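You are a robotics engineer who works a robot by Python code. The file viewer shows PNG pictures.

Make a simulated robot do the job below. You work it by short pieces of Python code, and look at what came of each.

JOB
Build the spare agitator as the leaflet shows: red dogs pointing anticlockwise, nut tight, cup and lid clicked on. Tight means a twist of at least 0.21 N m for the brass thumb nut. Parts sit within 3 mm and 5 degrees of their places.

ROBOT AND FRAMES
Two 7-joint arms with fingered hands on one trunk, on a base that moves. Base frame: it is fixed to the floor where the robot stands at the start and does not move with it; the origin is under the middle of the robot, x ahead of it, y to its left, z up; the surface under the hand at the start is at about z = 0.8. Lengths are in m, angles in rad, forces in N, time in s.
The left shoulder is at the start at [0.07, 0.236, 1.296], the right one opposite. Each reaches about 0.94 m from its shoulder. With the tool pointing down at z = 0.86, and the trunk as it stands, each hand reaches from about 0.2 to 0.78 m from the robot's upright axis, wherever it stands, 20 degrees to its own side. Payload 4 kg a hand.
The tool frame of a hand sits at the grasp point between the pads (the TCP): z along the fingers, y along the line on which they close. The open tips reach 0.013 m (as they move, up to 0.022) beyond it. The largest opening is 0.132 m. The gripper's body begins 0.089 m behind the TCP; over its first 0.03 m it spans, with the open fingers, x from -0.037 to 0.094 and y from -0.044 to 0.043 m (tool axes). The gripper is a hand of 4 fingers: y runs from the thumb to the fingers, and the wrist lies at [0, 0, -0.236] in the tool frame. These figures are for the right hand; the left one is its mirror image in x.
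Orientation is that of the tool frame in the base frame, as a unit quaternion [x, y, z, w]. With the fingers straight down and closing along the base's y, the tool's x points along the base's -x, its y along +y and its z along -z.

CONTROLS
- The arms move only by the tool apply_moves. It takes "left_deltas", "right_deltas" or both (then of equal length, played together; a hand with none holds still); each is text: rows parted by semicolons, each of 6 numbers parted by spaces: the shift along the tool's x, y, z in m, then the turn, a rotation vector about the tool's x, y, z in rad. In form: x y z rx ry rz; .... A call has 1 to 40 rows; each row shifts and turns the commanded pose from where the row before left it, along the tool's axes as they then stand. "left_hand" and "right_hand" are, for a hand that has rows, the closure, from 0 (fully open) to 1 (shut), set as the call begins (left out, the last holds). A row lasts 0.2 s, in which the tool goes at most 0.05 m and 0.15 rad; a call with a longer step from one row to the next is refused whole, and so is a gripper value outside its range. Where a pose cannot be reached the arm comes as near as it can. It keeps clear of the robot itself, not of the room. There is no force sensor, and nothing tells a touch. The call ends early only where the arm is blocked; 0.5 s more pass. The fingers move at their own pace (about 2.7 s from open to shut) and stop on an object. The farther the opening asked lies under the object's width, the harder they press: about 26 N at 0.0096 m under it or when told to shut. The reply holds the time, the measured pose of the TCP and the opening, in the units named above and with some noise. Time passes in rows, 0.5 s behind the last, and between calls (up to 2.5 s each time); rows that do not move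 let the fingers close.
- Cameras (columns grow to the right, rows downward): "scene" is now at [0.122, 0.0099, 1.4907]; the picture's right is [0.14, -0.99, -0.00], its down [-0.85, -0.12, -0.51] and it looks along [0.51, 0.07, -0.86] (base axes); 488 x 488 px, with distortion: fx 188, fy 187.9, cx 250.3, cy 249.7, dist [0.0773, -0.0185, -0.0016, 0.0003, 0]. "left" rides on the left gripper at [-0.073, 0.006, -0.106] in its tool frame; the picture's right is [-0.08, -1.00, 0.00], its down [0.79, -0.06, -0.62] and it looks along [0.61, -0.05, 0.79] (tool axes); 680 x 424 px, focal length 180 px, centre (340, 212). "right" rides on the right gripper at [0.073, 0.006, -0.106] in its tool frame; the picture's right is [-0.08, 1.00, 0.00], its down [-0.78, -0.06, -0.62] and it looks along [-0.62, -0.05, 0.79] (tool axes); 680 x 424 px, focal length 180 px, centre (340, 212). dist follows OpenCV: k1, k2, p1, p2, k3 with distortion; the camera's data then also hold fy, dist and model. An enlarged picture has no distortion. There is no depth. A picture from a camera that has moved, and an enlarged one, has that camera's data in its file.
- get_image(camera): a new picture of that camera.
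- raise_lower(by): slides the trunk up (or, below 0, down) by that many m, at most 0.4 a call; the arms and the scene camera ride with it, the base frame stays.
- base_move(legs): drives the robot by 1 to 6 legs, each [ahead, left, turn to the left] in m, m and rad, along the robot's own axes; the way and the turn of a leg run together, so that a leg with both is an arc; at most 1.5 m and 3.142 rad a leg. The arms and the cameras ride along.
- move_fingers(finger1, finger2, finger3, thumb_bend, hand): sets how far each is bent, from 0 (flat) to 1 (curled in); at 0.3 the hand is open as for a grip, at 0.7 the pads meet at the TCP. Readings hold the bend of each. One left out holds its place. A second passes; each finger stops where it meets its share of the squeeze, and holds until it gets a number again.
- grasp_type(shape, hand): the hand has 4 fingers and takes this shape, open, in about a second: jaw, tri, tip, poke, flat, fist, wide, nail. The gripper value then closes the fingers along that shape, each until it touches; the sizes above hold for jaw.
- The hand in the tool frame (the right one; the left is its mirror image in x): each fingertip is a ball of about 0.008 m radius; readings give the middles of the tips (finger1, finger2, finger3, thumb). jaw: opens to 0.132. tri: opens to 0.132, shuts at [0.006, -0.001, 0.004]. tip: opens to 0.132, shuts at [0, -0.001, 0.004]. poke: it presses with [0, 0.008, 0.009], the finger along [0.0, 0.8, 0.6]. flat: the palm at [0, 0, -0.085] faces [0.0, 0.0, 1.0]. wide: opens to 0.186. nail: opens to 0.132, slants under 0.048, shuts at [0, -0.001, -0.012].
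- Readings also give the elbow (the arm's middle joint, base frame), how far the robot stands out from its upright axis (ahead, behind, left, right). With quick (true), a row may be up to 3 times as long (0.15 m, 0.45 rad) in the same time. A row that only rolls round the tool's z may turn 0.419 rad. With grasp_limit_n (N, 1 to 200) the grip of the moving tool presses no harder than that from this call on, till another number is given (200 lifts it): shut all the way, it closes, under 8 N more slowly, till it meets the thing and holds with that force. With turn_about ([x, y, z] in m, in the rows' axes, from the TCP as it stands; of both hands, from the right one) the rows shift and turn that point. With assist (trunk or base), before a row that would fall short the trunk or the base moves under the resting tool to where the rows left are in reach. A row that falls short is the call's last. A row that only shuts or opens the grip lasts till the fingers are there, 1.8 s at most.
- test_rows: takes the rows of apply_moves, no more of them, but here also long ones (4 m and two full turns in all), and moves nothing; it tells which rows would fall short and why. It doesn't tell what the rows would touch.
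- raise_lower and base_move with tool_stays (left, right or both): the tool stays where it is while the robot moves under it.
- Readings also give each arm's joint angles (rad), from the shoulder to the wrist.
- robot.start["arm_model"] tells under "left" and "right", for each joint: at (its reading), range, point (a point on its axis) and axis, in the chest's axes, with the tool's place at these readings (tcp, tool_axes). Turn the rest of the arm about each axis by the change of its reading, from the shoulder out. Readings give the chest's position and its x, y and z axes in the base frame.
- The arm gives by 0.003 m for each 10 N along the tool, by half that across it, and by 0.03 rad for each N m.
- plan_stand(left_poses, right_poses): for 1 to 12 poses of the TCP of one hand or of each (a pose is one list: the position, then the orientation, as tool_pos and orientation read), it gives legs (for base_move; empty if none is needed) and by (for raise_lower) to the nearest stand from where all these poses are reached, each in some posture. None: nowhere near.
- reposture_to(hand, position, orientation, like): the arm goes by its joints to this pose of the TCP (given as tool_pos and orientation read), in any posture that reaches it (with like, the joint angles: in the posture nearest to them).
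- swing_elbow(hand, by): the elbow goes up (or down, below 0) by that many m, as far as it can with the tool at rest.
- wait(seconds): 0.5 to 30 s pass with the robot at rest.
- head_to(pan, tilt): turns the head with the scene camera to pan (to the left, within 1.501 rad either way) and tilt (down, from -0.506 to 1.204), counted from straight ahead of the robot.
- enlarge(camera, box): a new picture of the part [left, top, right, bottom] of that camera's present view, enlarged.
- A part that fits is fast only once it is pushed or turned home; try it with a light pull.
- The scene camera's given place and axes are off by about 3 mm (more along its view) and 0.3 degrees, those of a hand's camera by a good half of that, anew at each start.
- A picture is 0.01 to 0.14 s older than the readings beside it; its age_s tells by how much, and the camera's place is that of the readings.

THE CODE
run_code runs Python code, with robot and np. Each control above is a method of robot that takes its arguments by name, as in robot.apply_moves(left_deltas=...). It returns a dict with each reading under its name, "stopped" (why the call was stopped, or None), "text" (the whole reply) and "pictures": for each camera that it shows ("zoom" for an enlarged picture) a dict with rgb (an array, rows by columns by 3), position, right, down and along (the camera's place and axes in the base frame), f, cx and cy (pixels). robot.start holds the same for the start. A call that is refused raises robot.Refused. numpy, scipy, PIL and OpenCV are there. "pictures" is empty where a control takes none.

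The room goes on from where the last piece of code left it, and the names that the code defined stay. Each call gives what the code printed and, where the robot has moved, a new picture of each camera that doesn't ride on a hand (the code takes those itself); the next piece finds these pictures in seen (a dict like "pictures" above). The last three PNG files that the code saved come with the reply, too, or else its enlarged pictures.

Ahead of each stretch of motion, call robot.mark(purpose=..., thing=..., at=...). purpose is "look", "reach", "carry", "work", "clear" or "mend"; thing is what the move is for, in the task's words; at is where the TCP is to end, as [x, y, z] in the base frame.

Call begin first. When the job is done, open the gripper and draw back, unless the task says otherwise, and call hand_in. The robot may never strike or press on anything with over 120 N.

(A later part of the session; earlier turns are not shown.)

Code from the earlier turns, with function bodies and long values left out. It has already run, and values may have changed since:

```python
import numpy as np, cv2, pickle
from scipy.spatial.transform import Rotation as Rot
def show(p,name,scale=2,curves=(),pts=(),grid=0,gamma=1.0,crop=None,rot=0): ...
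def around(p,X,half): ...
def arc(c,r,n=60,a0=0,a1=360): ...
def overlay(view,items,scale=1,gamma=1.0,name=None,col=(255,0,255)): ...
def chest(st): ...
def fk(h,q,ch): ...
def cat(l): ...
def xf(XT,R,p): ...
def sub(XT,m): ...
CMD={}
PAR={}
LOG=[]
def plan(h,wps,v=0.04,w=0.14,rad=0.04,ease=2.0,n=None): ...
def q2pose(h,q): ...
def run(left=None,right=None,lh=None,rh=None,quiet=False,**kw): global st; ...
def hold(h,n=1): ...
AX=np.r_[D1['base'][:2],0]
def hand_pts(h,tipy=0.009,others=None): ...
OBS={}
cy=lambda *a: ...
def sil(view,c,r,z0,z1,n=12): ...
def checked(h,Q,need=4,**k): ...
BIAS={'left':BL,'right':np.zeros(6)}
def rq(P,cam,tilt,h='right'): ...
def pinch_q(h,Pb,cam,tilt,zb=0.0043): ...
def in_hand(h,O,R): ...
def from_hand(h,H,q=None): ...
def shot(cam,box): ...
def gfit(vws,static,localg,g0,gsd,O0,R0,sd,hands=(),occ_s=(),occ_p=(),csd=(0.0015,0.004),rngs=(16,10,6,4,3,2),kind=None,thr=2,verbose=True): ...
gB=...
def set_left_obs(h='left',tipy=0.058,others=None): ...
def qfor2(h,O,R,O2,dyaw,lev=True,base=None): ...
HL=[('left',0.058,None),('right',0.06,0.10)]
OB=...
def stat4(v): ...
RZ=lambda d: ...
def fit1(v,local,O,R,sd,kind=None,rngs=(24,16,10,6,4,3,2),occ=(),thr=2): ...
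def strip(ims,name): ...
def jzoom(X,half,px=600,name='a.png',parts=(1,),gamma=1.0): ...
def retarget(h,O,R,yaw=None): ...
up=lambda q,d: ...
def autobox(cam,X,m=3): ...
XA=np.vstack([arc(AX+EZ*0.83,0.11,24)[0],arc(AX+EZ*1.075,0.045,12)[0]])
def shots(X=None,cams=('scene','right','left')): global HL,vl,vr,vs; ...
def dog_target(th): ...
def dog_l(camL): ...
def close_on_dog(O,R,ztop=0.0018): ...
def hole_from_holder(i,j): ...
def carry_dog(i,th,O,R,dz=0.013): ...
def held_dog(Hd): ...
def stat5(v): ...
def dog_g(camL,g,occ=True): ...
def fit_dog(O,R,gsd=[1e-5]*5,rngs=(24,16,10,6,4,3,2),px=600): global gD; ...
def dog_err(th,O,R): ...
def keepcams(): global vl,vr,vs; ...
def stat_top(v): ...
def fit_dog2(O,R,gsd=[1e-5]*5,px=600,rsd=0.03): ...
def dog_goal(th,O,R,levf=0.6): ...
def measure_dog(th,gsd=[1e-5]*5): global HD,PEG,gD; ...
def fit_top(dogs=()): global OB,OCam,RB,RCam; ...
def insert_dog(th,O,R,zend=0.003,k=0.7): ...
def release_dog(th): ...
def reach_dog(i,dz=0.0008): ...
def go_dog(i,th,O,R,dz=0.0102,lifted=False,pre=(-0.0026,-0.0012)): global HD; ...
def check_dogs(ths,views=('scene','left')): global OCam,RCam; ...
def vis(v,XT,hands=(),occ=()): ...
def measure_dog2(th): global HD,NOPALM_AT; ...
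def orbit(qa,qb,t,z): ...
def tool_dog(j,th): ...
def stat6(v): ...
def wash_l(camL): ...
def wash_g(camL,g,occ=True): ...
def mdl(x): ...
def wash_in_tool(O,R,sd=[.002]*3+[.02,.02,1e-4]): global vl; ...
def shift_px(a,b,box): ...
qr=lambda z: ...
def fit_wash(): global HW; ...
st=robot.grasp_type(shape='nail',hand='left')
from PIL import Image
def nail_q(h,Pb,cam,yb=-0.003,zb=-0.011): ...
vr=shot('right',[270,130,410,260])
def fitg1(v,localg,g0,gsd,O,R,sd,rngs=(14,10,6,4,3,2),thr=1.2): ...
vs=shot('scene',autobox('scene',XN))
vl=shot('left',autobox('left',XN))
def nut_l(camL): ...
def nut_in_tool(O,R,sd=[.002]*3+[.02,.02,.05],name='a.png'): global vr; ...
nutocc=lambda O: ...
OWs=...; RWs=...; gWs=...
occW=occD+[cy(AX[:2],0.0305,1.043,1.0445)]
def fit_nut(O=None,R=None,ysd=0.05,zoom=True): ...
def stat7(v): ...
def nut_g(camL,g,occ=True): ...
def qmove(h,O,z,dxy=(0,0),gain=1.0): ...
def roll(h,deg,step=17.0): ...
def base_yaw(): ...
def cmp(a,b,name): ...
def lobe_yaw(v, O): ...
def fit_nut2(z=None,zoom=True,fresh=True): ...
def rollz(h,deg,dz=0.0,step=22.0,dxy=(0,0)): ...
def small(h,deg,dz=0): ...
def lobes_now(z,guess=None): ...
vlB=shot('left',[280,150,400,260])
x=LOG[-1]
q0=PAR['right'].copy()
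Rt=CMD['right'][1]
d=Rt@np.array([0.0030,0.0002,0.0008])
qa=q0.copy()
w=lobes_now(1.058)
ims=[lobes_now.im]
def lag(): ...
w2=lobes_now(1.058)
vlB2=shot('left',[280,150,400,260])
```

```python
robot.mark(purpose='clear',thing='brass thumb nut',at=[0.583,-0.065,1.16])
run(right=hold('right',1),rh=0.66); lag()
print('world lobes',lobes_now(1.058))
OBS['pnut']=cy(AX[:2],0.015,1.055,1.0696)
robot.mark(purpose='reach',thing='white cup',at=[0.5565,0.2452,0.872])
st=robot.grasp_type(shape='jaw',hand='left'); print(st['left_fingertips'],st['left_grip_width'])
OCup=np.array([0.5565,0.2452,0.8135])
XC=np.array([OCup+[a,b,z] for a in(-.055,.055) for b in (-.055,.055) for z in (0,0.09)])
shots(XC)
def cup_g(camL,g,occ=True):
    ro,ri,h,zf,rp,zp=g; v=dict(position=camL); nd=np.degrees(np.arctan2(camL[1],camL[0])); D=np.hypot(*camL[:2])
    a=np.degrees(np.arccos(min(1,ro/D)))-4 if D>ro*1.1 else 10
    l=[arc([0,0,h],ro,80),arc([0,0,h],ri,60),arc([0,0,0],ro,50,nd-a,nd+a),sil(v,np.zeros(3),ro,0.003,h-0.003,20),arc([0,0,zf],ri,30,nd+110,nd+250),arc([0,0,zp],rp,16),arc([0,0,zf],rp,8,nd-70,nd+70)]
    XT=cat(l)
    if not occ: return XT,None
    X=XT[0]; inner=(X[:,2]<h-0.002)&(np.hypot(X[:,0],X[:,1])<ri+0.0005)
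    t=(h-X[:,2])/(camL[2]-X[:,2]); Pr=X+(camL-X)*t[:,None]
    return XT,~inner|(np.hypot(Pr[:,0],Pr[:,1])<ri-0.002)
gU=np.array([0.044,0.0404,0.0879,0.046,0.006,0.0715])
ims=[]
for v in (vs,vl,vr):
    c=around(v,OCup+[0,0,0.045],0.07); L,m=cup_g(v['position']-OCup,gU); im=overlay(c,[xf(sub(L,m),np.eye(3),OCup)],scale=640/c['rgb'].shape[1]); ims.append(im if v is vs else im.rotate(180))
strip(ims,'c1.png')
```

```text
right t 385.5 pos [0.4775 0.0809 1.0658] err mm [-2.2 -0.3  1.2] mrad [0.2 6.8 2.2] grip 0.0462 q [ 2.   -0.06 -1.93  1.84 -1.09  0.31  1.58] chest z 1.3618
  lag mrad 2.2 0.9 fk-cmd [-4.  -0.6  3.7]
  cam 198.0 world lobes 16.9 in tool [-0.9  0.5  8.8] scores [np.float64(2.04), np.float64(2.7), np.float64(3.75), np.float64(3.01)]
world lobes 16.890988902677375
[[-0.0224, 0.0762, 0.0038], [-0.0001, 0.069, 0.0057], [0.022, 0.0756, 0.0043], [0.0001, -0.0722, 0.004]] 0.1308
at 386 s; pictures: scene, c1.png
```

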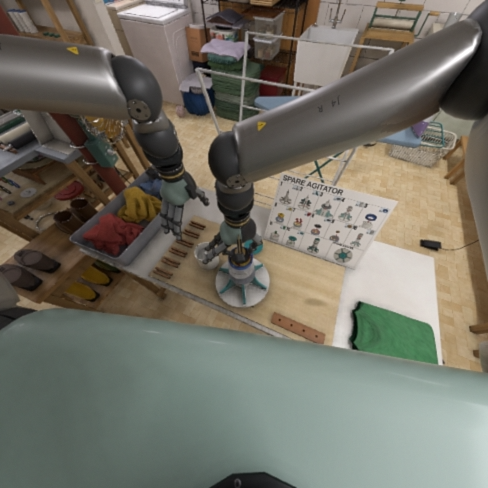

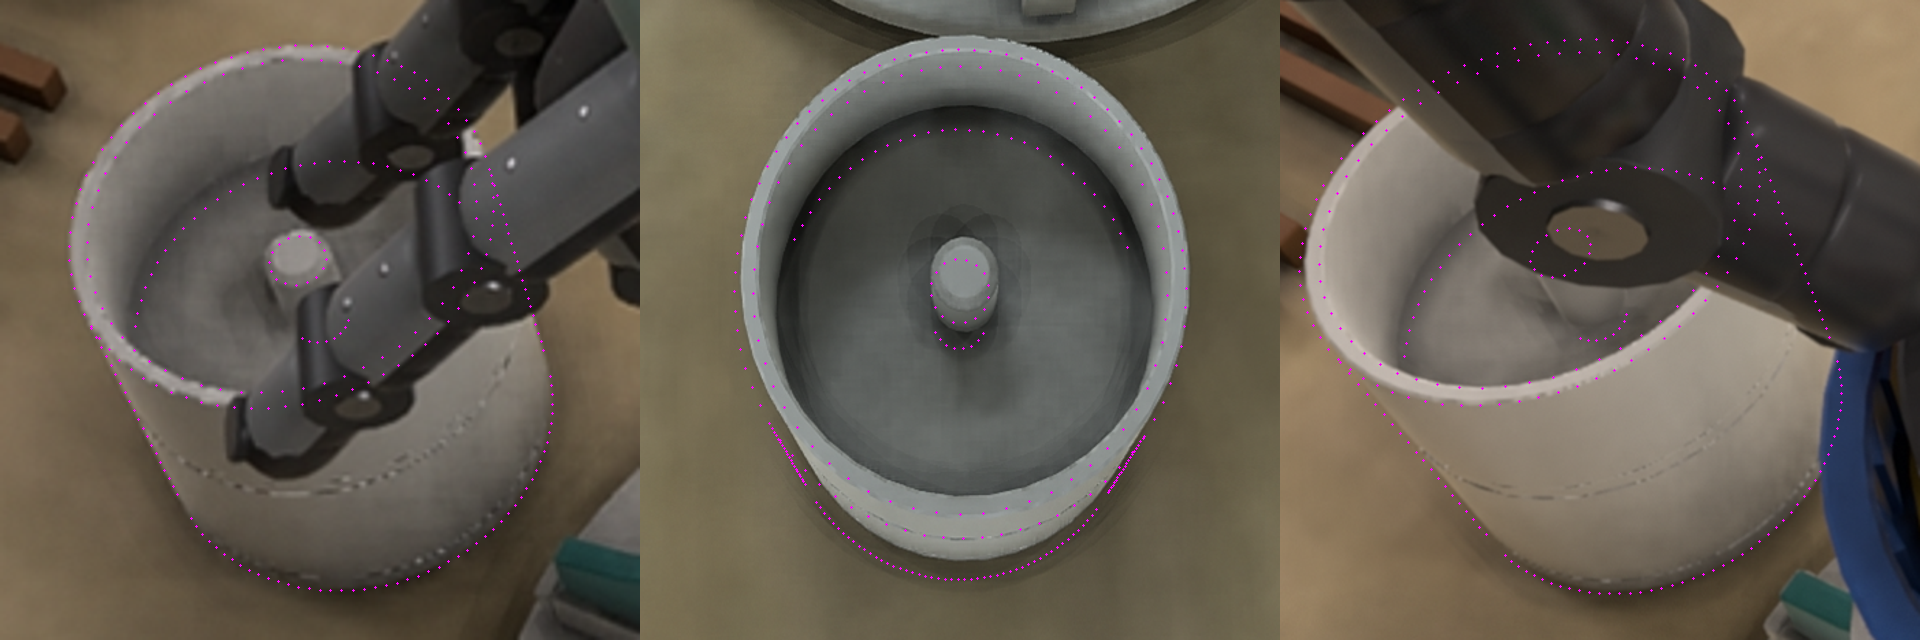

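```python
qC=pinch_q('left',[0.5558,0.2442,0.8634],65,0)
q0=PAR['right'].copy(); qR=rq([0.583,-0.065,1.16],305,0,'right')
QR=plan('right',[up(q0,0.03)+np.r_[0,0,0,6,0,0,0,0],qR],v=0.035,w=0.145,rad=0.02)
QL=plan('left',[qC],v=0.03,n=len(QR))
print(len(QR),len(QL))
OBS.pop('otherhand',None)
checked('right',QR,need=3,tipy=0.031,others=0.10,top=3)
checked('left',QL,need=8,tipy=0.074,top=4)
# distance between the two hands along the way
Cl,rl=hand_pts('left',0.074,None); Cr,rr=hand_pts('right',0.031,0.10); dm=[]
for a,b in zip(QL,QR):
    Pa,Ra=q2pose('left',a); Pb,Rb=q2pose('right',b); A=Pa+Cl@Ra.T; B=Pb+Cr@Rb.T
    dm.append((np.linalg.norm(A[:,None]-B[None],axis=2)-rl[:,None]-rr[None]).min())
print(np.round(dm,3)); print(np.array(QR)[:,:4].round(3))
```

```text
15 15
  clear: [(np.float64(7.1), 'pnut', 'row0', '[0, 31, 5]'), (np.float64(16.2), 'washhub', 'row0', '[0, 31, 5]'), (np.float64(16.8), 'washer', 'row0', '[0, -32, 4]')]
  clear: [(np.float64(7.2), 'cup', 'row14', '[0, -62, -42]'), (np.float64(26.2), 'green', 'row14', '[0, -75, 4]'), (np.float64(41.5), 'board', 'row14', '[0, -75, 4]'), (np.float64(59.4), 'disc', 'row14', '[23, 74, 5]')]
Traceback (most recent call last):
  File "code214", line 8, in <module>
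    checked('left',QL,need=8,tipy=0.074,top=4)
    ~~~~~~~^^^^^^^^^^^^^^^^^^^^^^^^^^^^^^^^^^^
  File "code32", line 5, in checked
    assert 'every row' in tx and c>=need,'not safe'
           ^^^^^^^^^^^^^^^^^^^^^^^^^^^^^
AssertionError: not safe
at 386 s; pictures: scene
```

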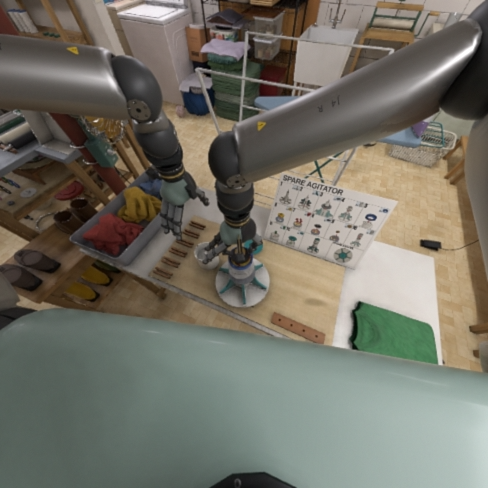

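```python
for ty in (0.074,0.06,0.051):
    C,r=hand_pts('left',ty,None); m=(np.abs(C[:,0])<0.001)&(C[:,2]>-0.09)
    print(ty); print(np.c_[C[m][:,1:]*1000,r[m]*1000].round(0).astype(int).tolist())
C,r=hand_pts('left',0.051,None)
for depth in (0.038,0.030,0.024,0.018):
    P,Rt=q2pose('left',pinch_q('left',[0.5565,0.2452,0.9014-depth],65,0)); W=P+BIAS['left'][:3]+C@Rt.T; d=OBS['cup'](W)-r; m=C[:,2]<-0.008
    i=np.argmin(np.where(m,d,9)); print(depth,round(d[i]*1000,1),(C[i]*1000).round(0))
```

```text
0.074
[[37, -80, 12], [44, -70, 12], [52, -59, 12], [59, -49, 12], [59, -49, 12], [62, -42, 11], [66, -34, 10], [69, -26, 10], [72, -19, 10], [72, -19, 10], [73, -13, 9], [73, -7, 9], [74, -1, 8], [74, 5, 8], [-39, -80, 14], [-46, -70, 14], [-54, -59, 13], [-61, -49, 13], [-61, -49, 13], [-62, -42, 12], [-64, -34, 12], [-66, -27, 12], [-67, -20, 11], [-67, -20, 11], [-69, -14, 11], [-71, -8, 10], [-73, -2, 10], [-75, 4, 10]]
0.06
[[36, -80, 12], [43, -69, 12], [49, -59, 12], [55, -48, 12], [55, -48, 12], [57, -41, 11], [59, -33, 10], [61, -26, 10], [63, -18, 10], [63, -18, 10], [62, -12, 9], [62, -7, 9], [61, -1, 8], [60, 5, 8], [-38, -80, 14], [-45, -69, 14], [-51, -59, 13], [-58, -48, 13], [-58, -48, 13], [-58, -41, 12], [-57, -34, 12], [-57, -26, 12], [-57, -19, 11], [-57, -19, 11], [-58, -13, 11], [-59, -8, 10], [-60, -2, 10], [-61, 4, 10]]
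0.051
[[36, -80, 12], [41, -69, 12], [47, -59, 12], [53, -48, 12], [53, -48, 12], [54, -40, 11], [55, -33, 10], [56, -25, 10], [58, -18, 10], [58, -18, 10], [56, -12, 9], [54, -6, 9], [53, -1, 8], [51, 5, 8], [-38, -80, 14], [-44, -69, 14], [-50, -59, 13], [-56, -48, 13], [-56, -48, 13], [-54, -41, 12], [-53, -33, 12], [-52, -26, 12], [-51, -19, 11], [-51, -19, 11], [-51, -13, 11], [-51, -7, 10], [-52, -2, 10], [-52, 4, 10]]
0.038 -4.4 [ -0. -51. -19.]
0.03 -4.4 [ -0. -51. -19.]
0.024 -4.4 [ -0. -51. -19.]
0.018 -3.7 [ -0. -51. -13.]
at 386 s; pictures: none, as the robot has not moved
```

```python
qC=pinch_q('left',[0.5558,0.2442,0.9014-0.028],65,0)
QL=plan('left',[qC],v=0.03,n=len(QR))
checked('left',QL,need=7,tipy=0.074,top=3)
Cl,rl=hand_pts('left',0.074,None); Cr,rr=hand_pts('right',0.031,0.10); dm=[]
for a,b in zip(QL,QR):
    Pa,Ra=q2pose('left',a); Pb,Rb=q2pose('right',b); A=Pa+Cl@Ra.T; B=Pb+Cr@Rb.T
    dm.append((np.linalg.norm(A[:,None]-B[None],axis=2)-rl[:,None]-rr[None]).min())
print(np.round(dm,3)); assert min(dm)>0.015
run(left=QL,right=QR)
XC2=np.r_[XC,XA]
shots(XC2)
ims=[]
for v in (vs,vl,vr):
    c=around(v,OCup+[0,0,0.055],0.075); L,m=cup_g(v['position']-OCup,gU); im=overlay(c,[xf(sub(L,m),np.eye(3),OCup)],scale=640/c['rgb'].shape[1]); ims.append(im if v is vs else im.rotate(180))
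strip(ims,'c2.png')
```

```text
clear: [(np.float64(10.0), 'cup', 'row14', '[0, -66, -27]'), (np.float64(32.1), 'green', 'row14', '[0, -75, 4]'), (np.float64(51.5), 'board', 'row14', '[0, -75, 4]')]
[0.06  0.064 0.077 0.09  0.104 0.119 0.129 0.138 0.149 0.16  0.173 0.19  0.206 0.217 0.221]
left t 390.6 pos [0.5564 0.2451 0.8758] err mm [-0.8  0.3  0.8] mrad [ 3.2  0.9 -1.1] grip 0.131 q [ 1.6   0.7  -2.18  1.79 -0.98 -0.11 -0.96] chest z 1.36
right t 390.6 pos [ 0.5809 -0.0649  1.1578] err mm [-3.  -0.2  0.7] mrad [ 3.4 -0.8 -4.2] grip 0.046 q [ 2.35  0.21 -2.27  1.84 -0.89  0.6  -0.6 ] chest z 1.36
at 391 s; pictures: scene, c2.png
```

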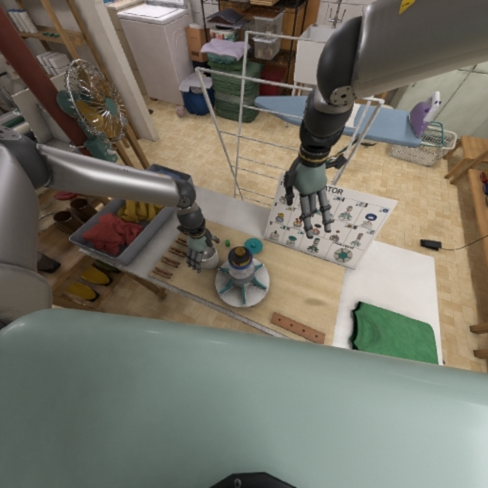

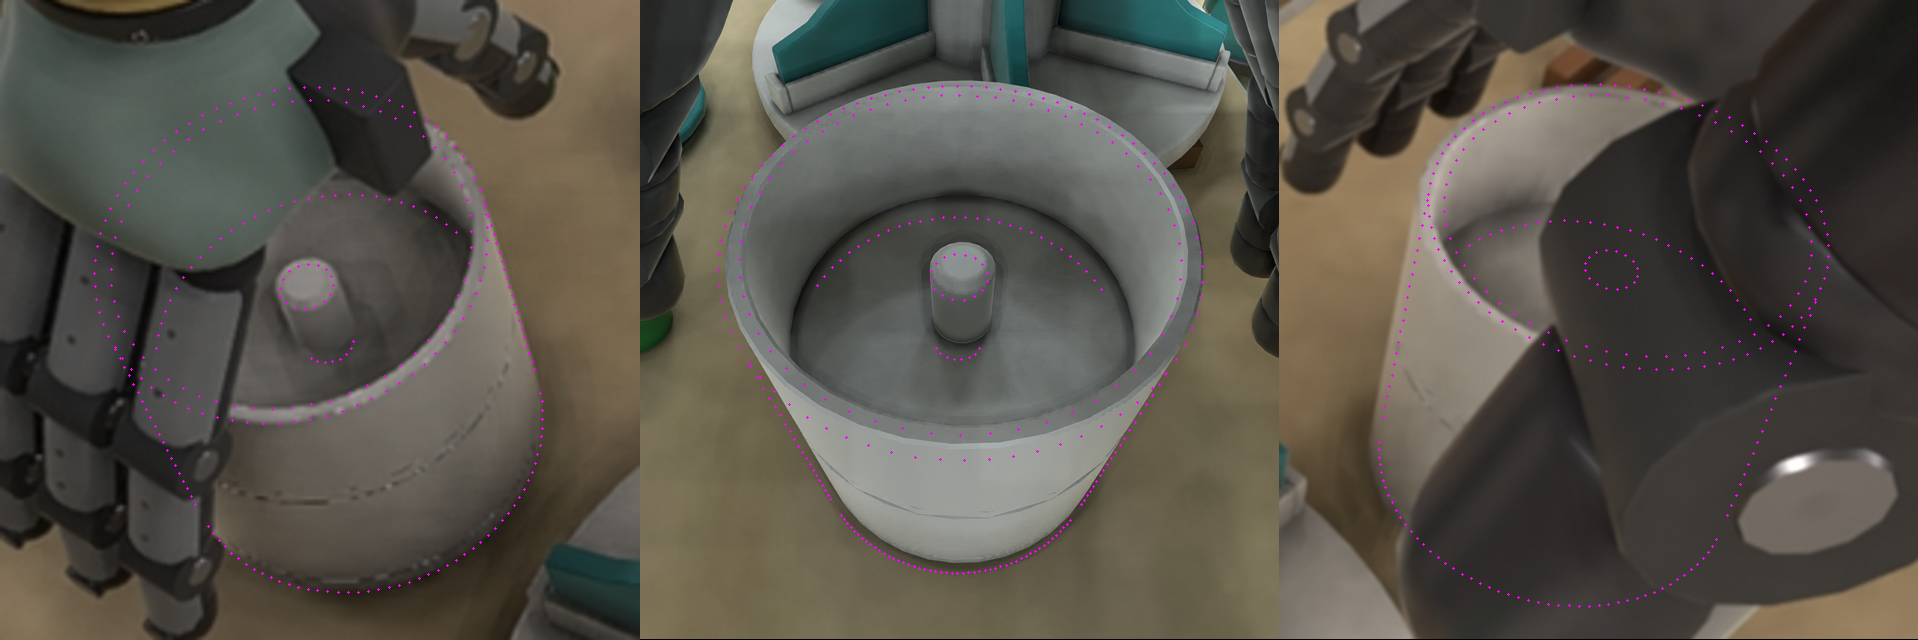

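```python
BY=-0.85
def stat8(v,top=True):
    Rb=RZ(BY); w=dict(v); w['position']=AX+(v['position']-AX)@Rb
    S=stat4(w); S=sub(S,np.linalg.norm(S[0][:,:2]-AX[:2],axis=1)>0.006)
    S=(AX+(S[0]-AX)@Rb.T,S[1]@Rb.T); l=[S]
    if top:
        L,m=wash_g((v['position']-OWs)@RWs,gWs); L=xf(sub(L,m),RWs,OWs); l.append(sub(L,np.linalg.norm(L[0][:,:2]-AX[:2],axis=1)>0.02))
        l.append(xf(nut_l((v['position']-ONs)@RNs),RNs,ONs))
    return cat(l)
ONs=np.r_[AX[:2],1.05816]; RNs=RZ(16.9)
occ8=occW+[nutocc(ONs)]
def cup_g(camL,g,occ=True):
    ro,ri,h,zf,rp,zp,zs=g; v=dict(position=camL); nd=np.degrees(np.arctan2(camL[1],camL[0])); D=np.hypot(*camL[:2])
    a=np.degrees(np.arccos(min(1,ro/D)))-5 if D>ro*1.1 else 10
    l=[arc([0,0,h],ro,80),arc([0,0,h],ri,40,nd-100,nd+100),arc([0,0,0],ro,50,nd-a,nd+a),arc([0,0,zs],ro,30,nd-a,nd+a),sil(v,np.zeros(3),ro,0.003,h-0.003,20),arc([0,0,zf],ri,30,nd+110,nd+250),arc([0,0,zp],rp*0.8,8,nd+120,nd+240),arc([0,0,zf],rp,8,nd-70,nd+70),sil(v,np.zeros(3),rp,zf+0.002,zp-0.004,6)]
    XT=cat(l)
    if not occ: return XT,None
    X=XT[0]; inner=(X[:,2]<h-0.002)&(np.hypot(X[:,0],X[:,1])<ri+0.0005)
    t=(h-X[:,2])/(camL[2]-X[:,2]); Pr=X+(camL-X)*t[:,None]
    return XT,~inner|(np.hypot(Pr[:,0],Pr[:,1])<ri-0.002)
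gU=np.array([0.0435,0.0404,0.0879,0.048,0.006,0.0735,0.045])
cupocc=lambda O:cy(O[:2],0.0435,O[2],O[2]+0.088)
O,R,g=gfit([vs,vl],stat8,cup_g,gU,[.001,.001,.002,.004,.001,.003,.004],OCup+[-0.0005,-0.001,0],np.eye(3),[.003,.003,.0004,.002,.002,1e-4],hands=HL,occ_s=occ8+[cupocc(OCup)],rngs=(30,20,14,10,6,4,3,2),thr=1.2)
print(O,in_hand('left',O,R)[0]); jzoom(O+[0,0,0.05],0.075,800,parts=(0,1),name='c3.png')
```

```text
n 735 of 1351 med|e| 0.26 inl 0.94
  part d mm [ 0.32  1.66 -0.02] mrad [ 0.5  0.9 -0. ] sd [0.16 0.15 0.29 1.32 1.05 0.1 ]
  cam scene [ 1.4 -0.6 -0.4 -0.2 -2.4 -3.9]
  cam left [ 0.2 -1.9 -0.3  2.6  1.1  1.8]
  g mm [43.3  40.88 88.05 52.31  6.98 73.79 48.29] sd [0.09 0.08 0.36 0.34 0.03 0.37 0.31]
[0.5563 0.2459 0.8135] [-0.0017  0.0002  0.0642]
at 391 s; pictures: c3.png
```

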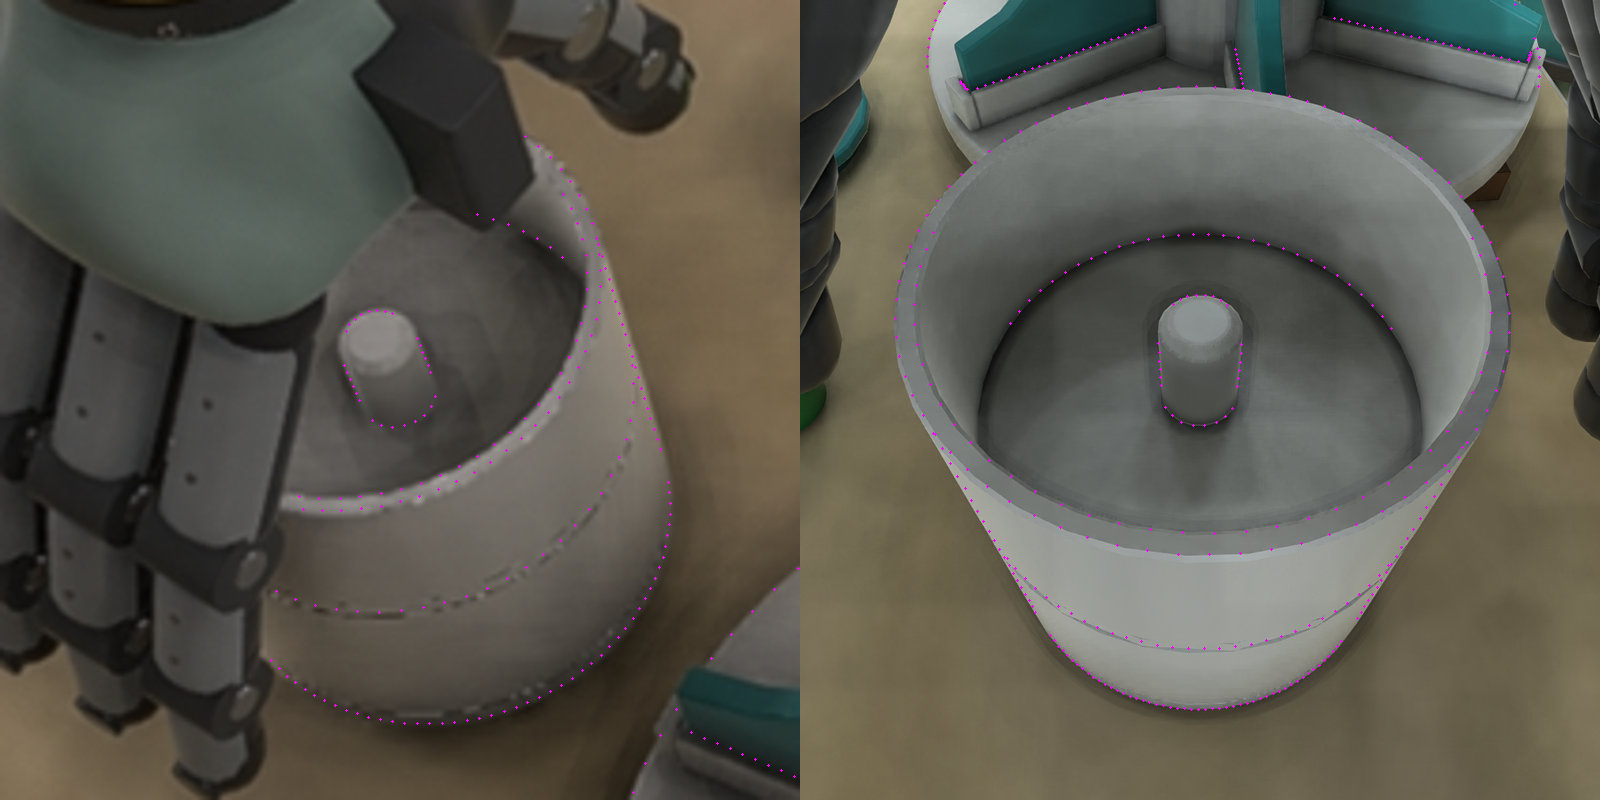

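```python
gU=g.copy(); OCup=O.copy()
def cup_l(camL):
    L,m=cup_g(camL,gU); return sub(L,m)
def cup_in_tool(O,R,sd=[.003]*3+[.02,.02,1e-4],name='c4.png'):
    global vl
    vl=shot('left',[230,130,450,330]); O,R=fit1(vl,cup_l,O,R,sd,thr=1.2,rngs=(24,16,10,6,4,3,2)); Hc=in_hand('left',O,R)
    print('cup in tool: bottom',(Hc[0]*1000).round(2),'at grip',((Hc[0]+Hc[1][:,2]*0.06)*1000).round(2),'up',Hc[1][:,2].round(3)); overlay(vl,[fit1.m],scale=0.7).rotate(180).save(name); return O,R
O,R=cup_in_tool(OCup,np.eye(3),sd=[.003]*3+[.003,.003,1e-4])
Hc=in_hand('left',O,R); pg=Hc[0]+Hc[1][:,2]*0.06
Rt=CMD['left'][1]; qa=PAR['left'].copy(); d=Rt@np.array([pg[0],pg[1]+0.0005,0]); print(d)
assert np.linalg.norm(d)<0.005
if np.linalg.norm(d)>0.001: qa[:2]+=d[:2]
run(left=[qa]*5,lh=1.0,grasp_limit_n=200)
print(st['left_fingertips'],st['left_bend'])
O,R=cup_in_tool(O,R)
```

```text
n 112 of 235 med|e| 0.21 inl 0.90
  d mm [-1.14 -1.88  1.04] mrad [-1.8  3.2  0. ]
cup in tool: bottom [ 0.47  0.47 63.17] at grip [0.29 0.34 3.17] up [-0.003 -0.002 -1.   ]
[-0.0009  0.0001 -0.    ]
left t 394.1 pos [0.5559 0.2446 0.8756] err mm [-1.3 -0.2  0.6] mrad [ 3.2  0.9 -1.1] grip 0.0752 q [ 1.6   0.7  -2.18  1.79 -0.98 -0.11 -0.96] chest z 1.36
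[[-0.0226, 0.0431, 0.0053], [0.0, 0.0491, 0.006], [0.0229, 0.0429, 0.0046], [-0.0001, -0.0503, 0.003]] [0.49, 0.45, 0.49, 0.47]
  n 114 of 239 med|e| 0.25 inl 0.91
  d mm [0.58 0.46 0.3 ] mrad [-1.5 -1.9  0. ]
cup in tool: bottom [-0.2   0.14 62.87] at grip [-0.41  0.15  2.87] up [-0.004  0.    -1.   ]
at 394 s; pictures: scene, c4.png
```

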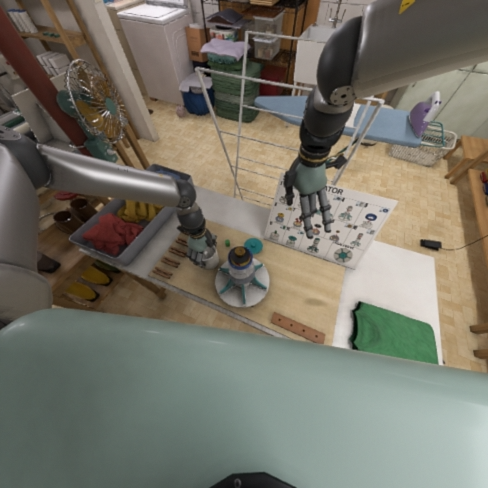

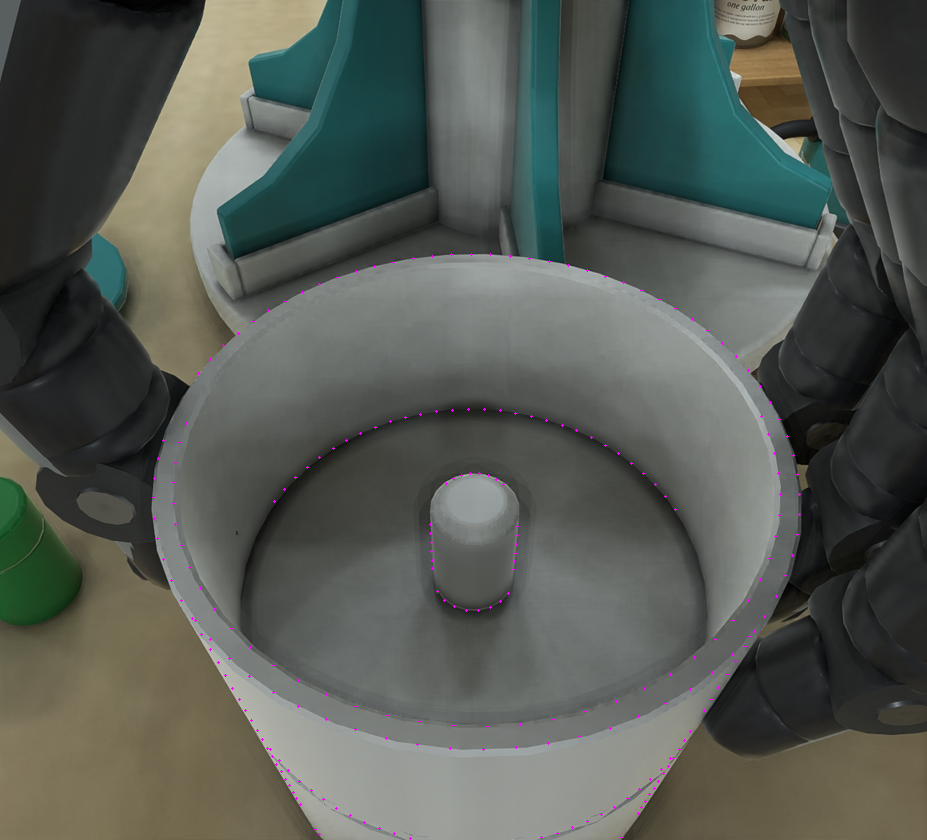

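```python
HC=in_hand('left',O,R); OBS.pop('cup',None)
set_left_obs('right',0.031,0.10)
qT=qfor2('left',O,R,[AX[0],AX[1],1.040],0); print(qT)
q0=PAR['left'].copy()
qa=q0.copy(); qa[:3]=[0.548,0.226,1.06]; qb=qT.copy(); qb[:3]=[0.525,0.178,1.158]; qc_=up(qT,0.06)
Q=plan('left',[qa,qb,qc_,qT],v=0.032,ease=2.5,rad=0.035)
print(len(Q)); 
ang=np.linspace(0,2*np.pi,24,endpoint=False)
held=np.concatenate([np.c_[0.042*np.cos(ang),0.042*np.sin(ang),np.full(24,z)] for z in (0.063,0.05,0.035,0.02,0.0,-0.025)])
dmin=[]
for a,b in zip(Q[:-1],Q[1:]):
    for t in (0,0.5):
        P,Rt=q2pose('left',a+(b-a)*t); W=P+BIAS['left'][:3]+held@Rt.T
        dmin.append(min((OBS[k](W).min(),k) for k in OBS if k!='board'))
print([(round(d*1000),k) for d,k in dmin[::2]], min(dmin))
checked('left',Q,need=8,tipy=0.05,top=4)
```

```text
[ 0.4814  0.0826  1.1002 65.      0.      0.0033 -0.0072 -0.    ]
17
[(26, 'disc'), (24, 'disc'), (32, 'vane75'), (48, 'vane75'), (73, 'vane75'), (75, 'flight'), (71, 'flight'), (66, 'blue'), (53, 'blue'), (52, 'washer'), (46, 'pnut'), (31, 'pnut'), (29, 'pnut'), (28, 'pnut'), (21, 'washer'), (10, 'pdog3')] (np.float64(0.009679582973323693), 'pdog3')
  clear: [(np.float64(36.9), 'pnut', 'row16', '[0, 50, 5]'), (np.float64(47.0), 'stud', 'row16', '[0, 50, 5]'), (np.float64(47.1), 'washer', 'row16', '[0, -51, 4]'), (np.float64(49.2), 'washhub', 'row16', '[0, 50, 5]')]
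at 394 s; pictures: scene
```

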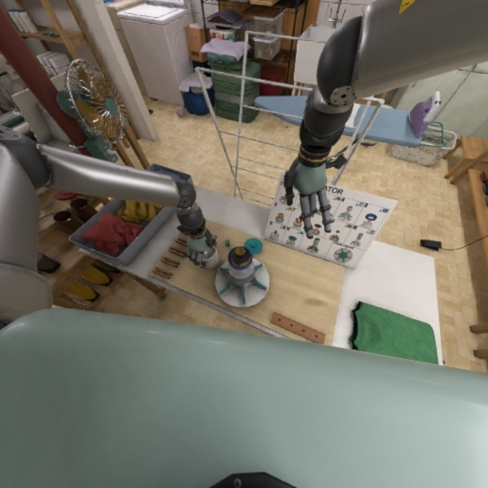

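```python
qT=up(qT,0.006); Q=plan('left',[qa,qb,qc_,qT],v=0.032,ease=2.5,rad=0.035)
robot.mark(purpose='carry',thing='white cup',at=[float(AX[0]),float(AX[1]),1.084])
run(left=Q); print(st['left_fingertips'])
XA3=np.r_[XA,[[AX[0]+a,AX[1]+b,1.14] for a in(-.05,.05) for b in (-.05,.05)]]
def fit_cup(O=None,R=None,gs=None,name='c5.png',half=0.07,dz=0.02,fresh=True):
    if fresh: shots(XA3)
    if O is None: O,R=from_hand('left',HC)
    O2,R2,g=gfit([vs,vr,vl],lambda v:stat8(v,False),cup_g,gU,[1e-5]*7 if gs is None else gs,O,R,[.003]*3+[.02,.02,1e-4],hands=HL,occ_s=occ8+[cupocc(O)],rngs=(24,16,10,6,4,3,2),thr=1.3); keepcams()
    print('cup',((O2-AX)*1000).round(2),R2[:,2].round(3)); jzoom(O2+[0,0,dz],half,620,parts=(0,1),gamma=0.9,name=name)
    return (O2,R2) if gs is None else (O2,R2,g)
O2,R2,g=fit_cup(gs=[3e-4,3e-4,5e-4,5e-4,1e-4,5e-4,5e-4])
```

```text
left t 397.9 pos [0.481  0.0815 1.1068] err mm [-0.4 -1.1  0.6] mrad [ 1.6  3.3 -1.1] grip 0.0749 q [ 2.12  0.4  -1.98  2.2  -1.14  0.3  -0.25] chest z 1.3599
[[-0.0226, 0.0431, 0.0053], [0.0, 0.0491, 0.006], [0.0229, 0.0429, 0.0046], [-0.0001, -0.0503, 0.003]]
  n 906 of 1729 med|e| 0.19 inl 0.95
  part d mm [ 1.8  -1.16 -0.27] mrad [-3.1 -3.3 -0. ] sd [0.08 0.06 0.16 0.61 0.86 0.1 ]
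  cam scene [ 0.3  0.1  0.3  0.4 -0.6 -1.2]
  cam right [-1.3 -0.3  0.2 -1.1  0.2  1.2]
  cam left [ 1.3 -0.1 -0.2 -0.1  4.8 -1.8]
  g mm [43.84 40.92 87.81 52.2   6.97 73.6  48.19] sd [0.06 0.06 0.13 0.15 0.05 0.14 0.16]
cup [   1.8    -1.15 1045.74] [-0.003  0.003  1.   ]
at 398 s; pictures: scene, c5.png
```

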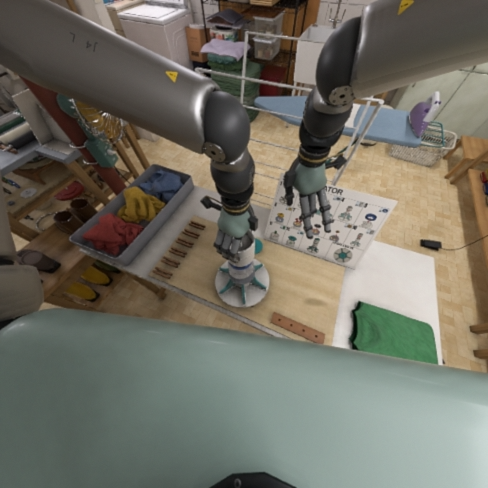

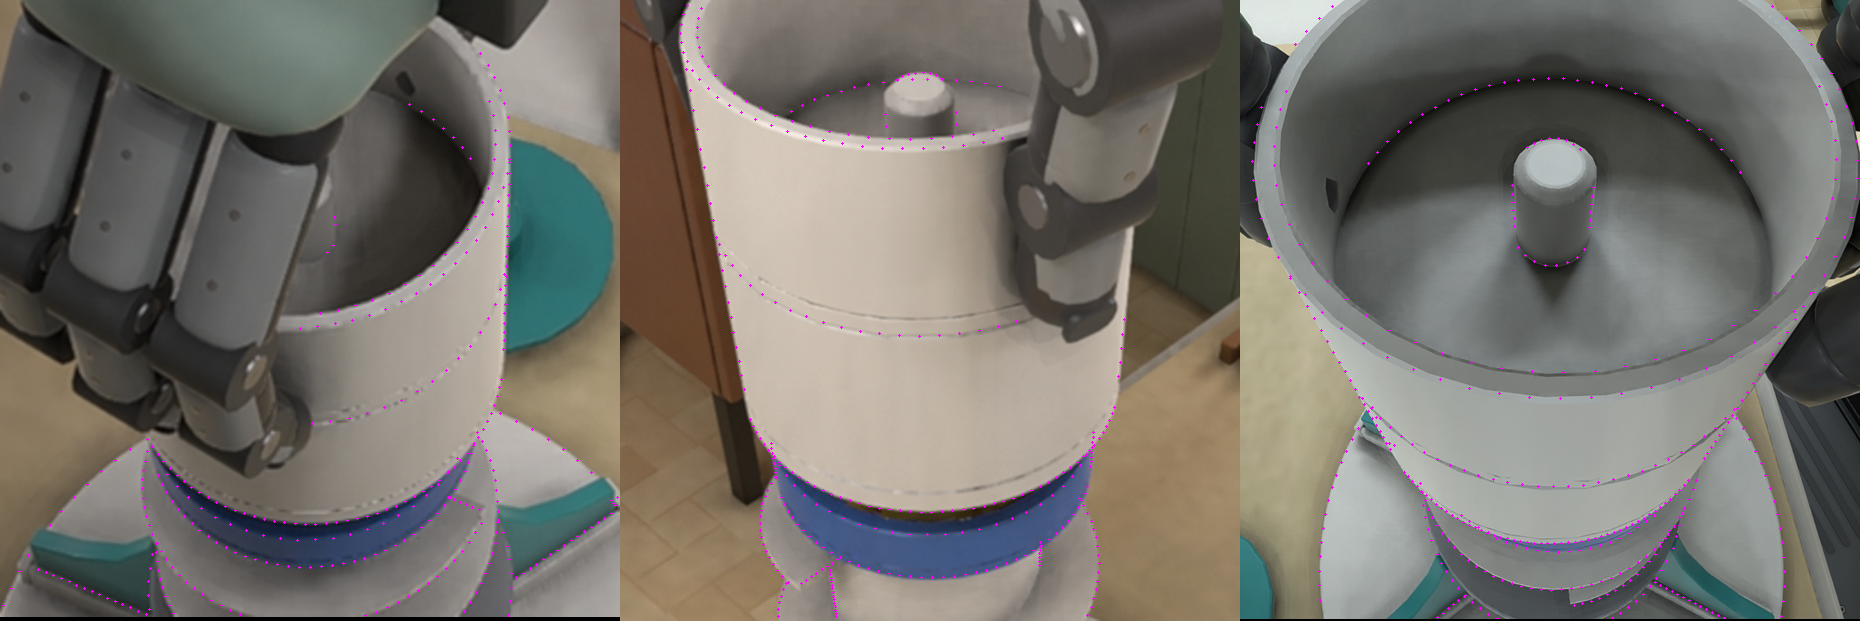

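```python
gU=g.copy(); print('ring',((OB-AX)*1000).round(2),gB)
dB=(OB-AX)[:2]
HC,qc=retarget('left',O2,R2)
run(left=[qc(1.042,dB),qc(1.037,dB),qc(1.034,dB)])
O2,R2=fit_cup()
```

```text
ring [   0.19    0.57 1016.57] [0.0151 0.0398 0.0206 0.0033]
left t 398.9 pos [0.479  0.0813 1.0948] err mm [-1.  -2.8  0.4] mrad [-1.5 -0.1 -1.1] grip 0.0749 q [ 2.1   0.4  -1.99  2.2  -1.13  0.27 -0.25] chest z 1.3599
  n 866 of 1651 med|e| 0.17 inl 0.93
  part d mm [ 0.08 -0.38  0.21] mrad [-3.9 -2.8 -0. ] sd [0.09 0.07 0.13 0.58 0.85 0.1 ]
  cam scene [ 0.1 -0.1  0.4 -0.2 -0.1  0.4]
  cam right [-1.2 -0.6 -0.2 -1.4 -0.7  1.5]
  cam left [ 1.   0.1 -0.2 -1.2  7.1  1. ]
  g mm [43.84 40.92 87.81 52.2   6.97 73.6  48.19] sd [0.01 0.01 0.01 0.01 0.01 0.01 0.01]
cup [   0.26    0.2  1034.21] [-0.003  0.004  1.   ]
at 399 s; pictures: scene, c5.png
```

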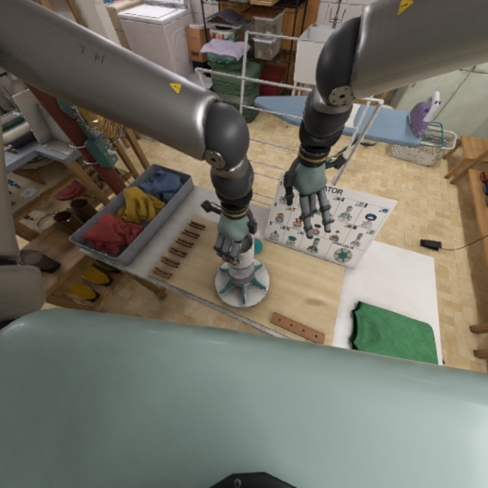

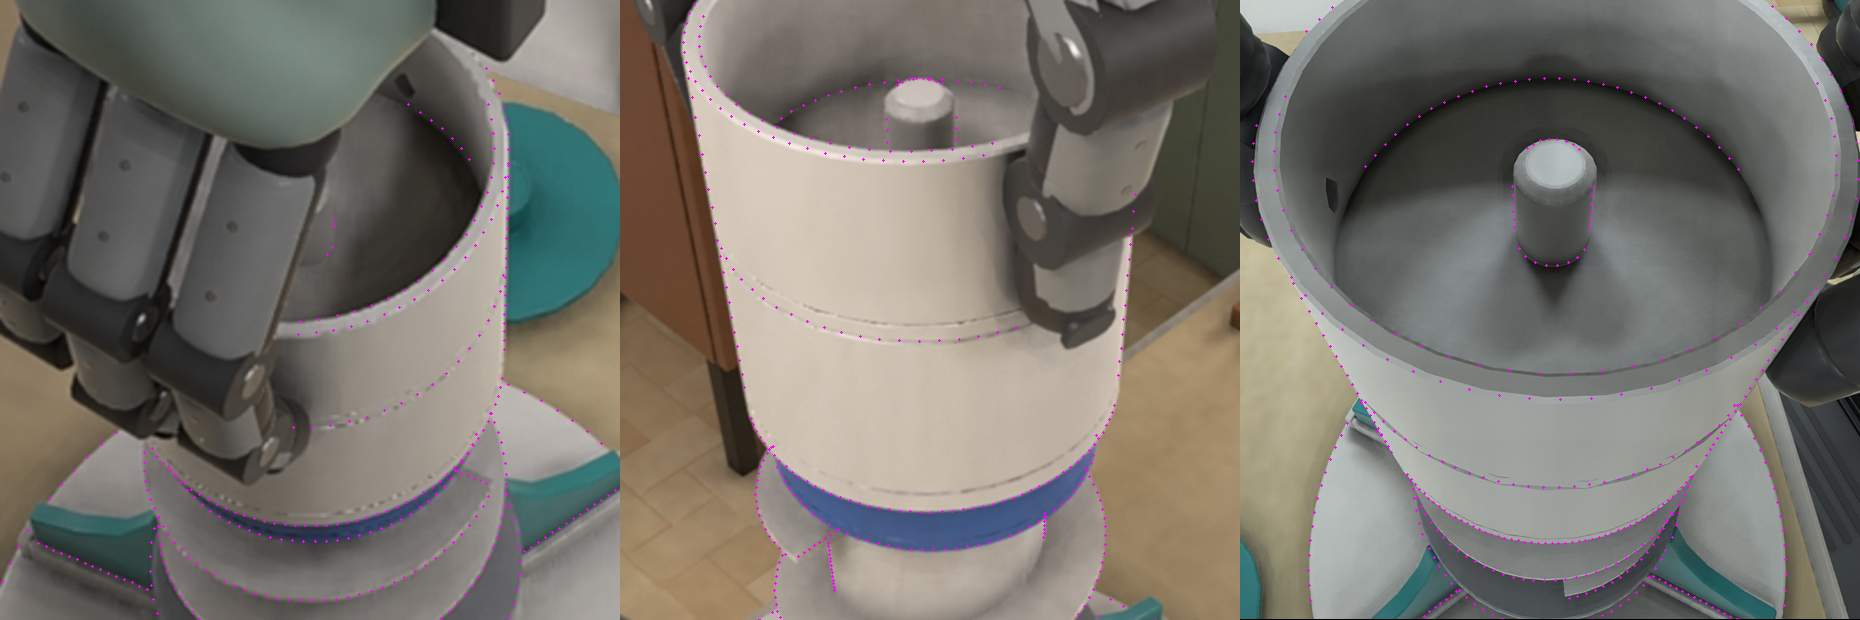

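```python
HC,qc=retarget('left',O2,R2)
run(left=[qc(z,dB) for z in (1.032,1.029,1.026)])
O2,R2=fit_cup(); print(in_hand('left',O2,R2)[0]-HC[0])
```

```text
left t 399.7 pos [0.4793 0.0833 1.0883] err mm [-0.8 -0.9  2.1] mrad [ 1.8 -3.   1.6] grip 0.0749 q [ 2.08  0.39 -2.    2.19 -1.13  0.26 -0.25] chest z 1.3599
  n 817 of 1613 med|e| 0.20 inl 0.95
  part d mm [0.53 0.3  1.88] mrad [ 2.2  0.8 -0. ] sd [0.09 0.06 0.12 0.59 0.84 0.1 ]
  cam scene [ 0.2 -0.2  0.2 -0.3  0.1  0.6]
  cam right [-1.5 -0.4 -0.2 -1.  -0.1  1.6]
  cam left [ 1.5  1.3 -1.9  1.9  6.1 -0.5]
  g mm [43.84 40.92 87.81 52.2   6.97 73.6  48.19] sd [0.01 0.01 0.01 0.01 0.01 0.01 0.01]
cup [   0.71    0.87 1027.88] [ 0.001 -0.002  1.   ]
[-0.0005 -0.0003 -0.0019]
at 400 s; pictures: scene, c5.png
```

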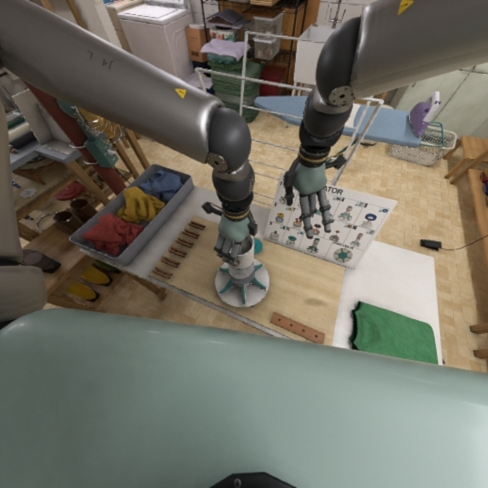

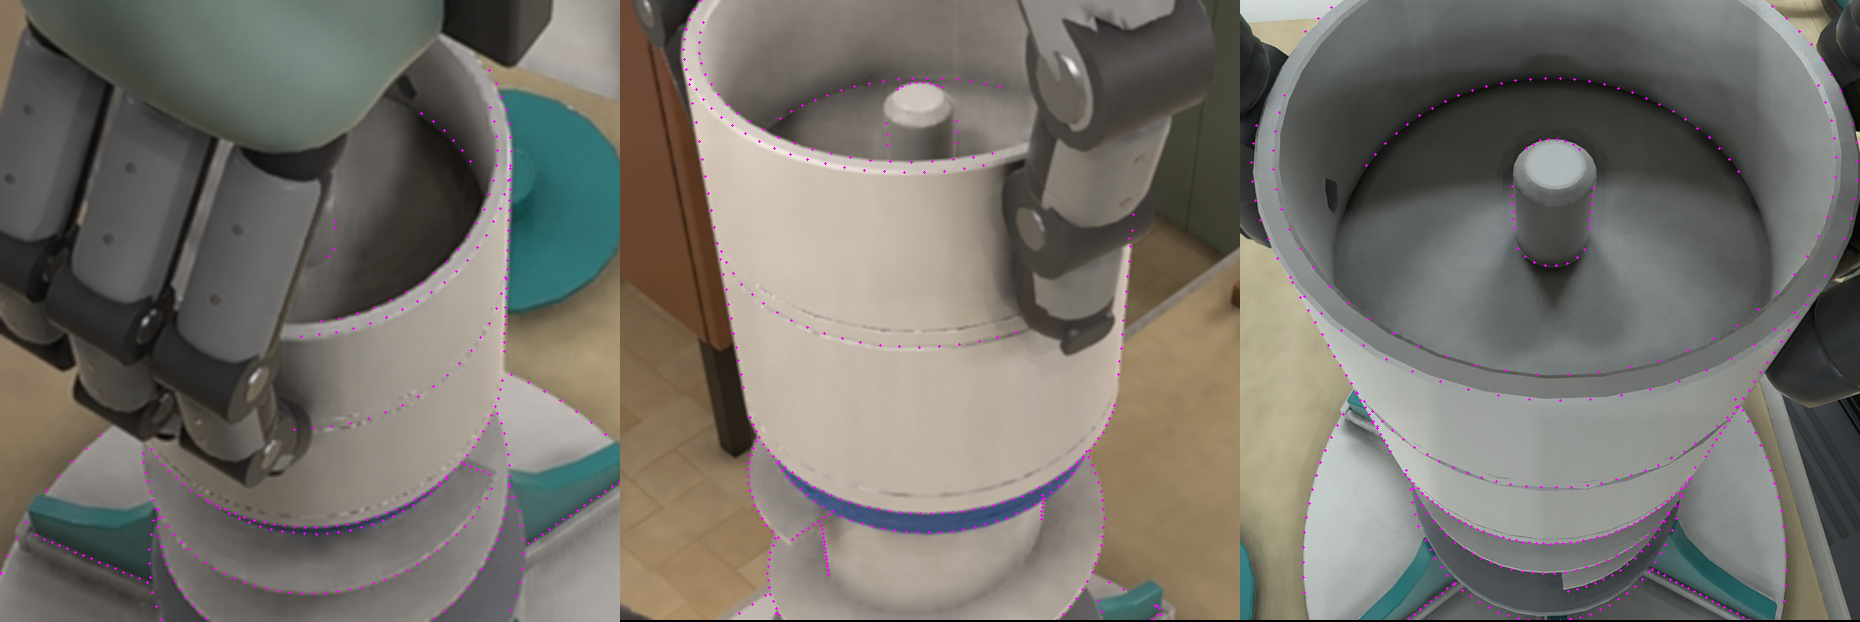

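```python
r=robot.get_image(camera='right'); Image.fromarray(r['pictures']['right']['rgb']).resize((1360,848),Image.LANCZOS).save('l1.png')
v=shot('scene',[265,215,375,275]); show(v,'l2.png',2)
```

```text
at 400 s; pictures: l1.png, l2.png
```

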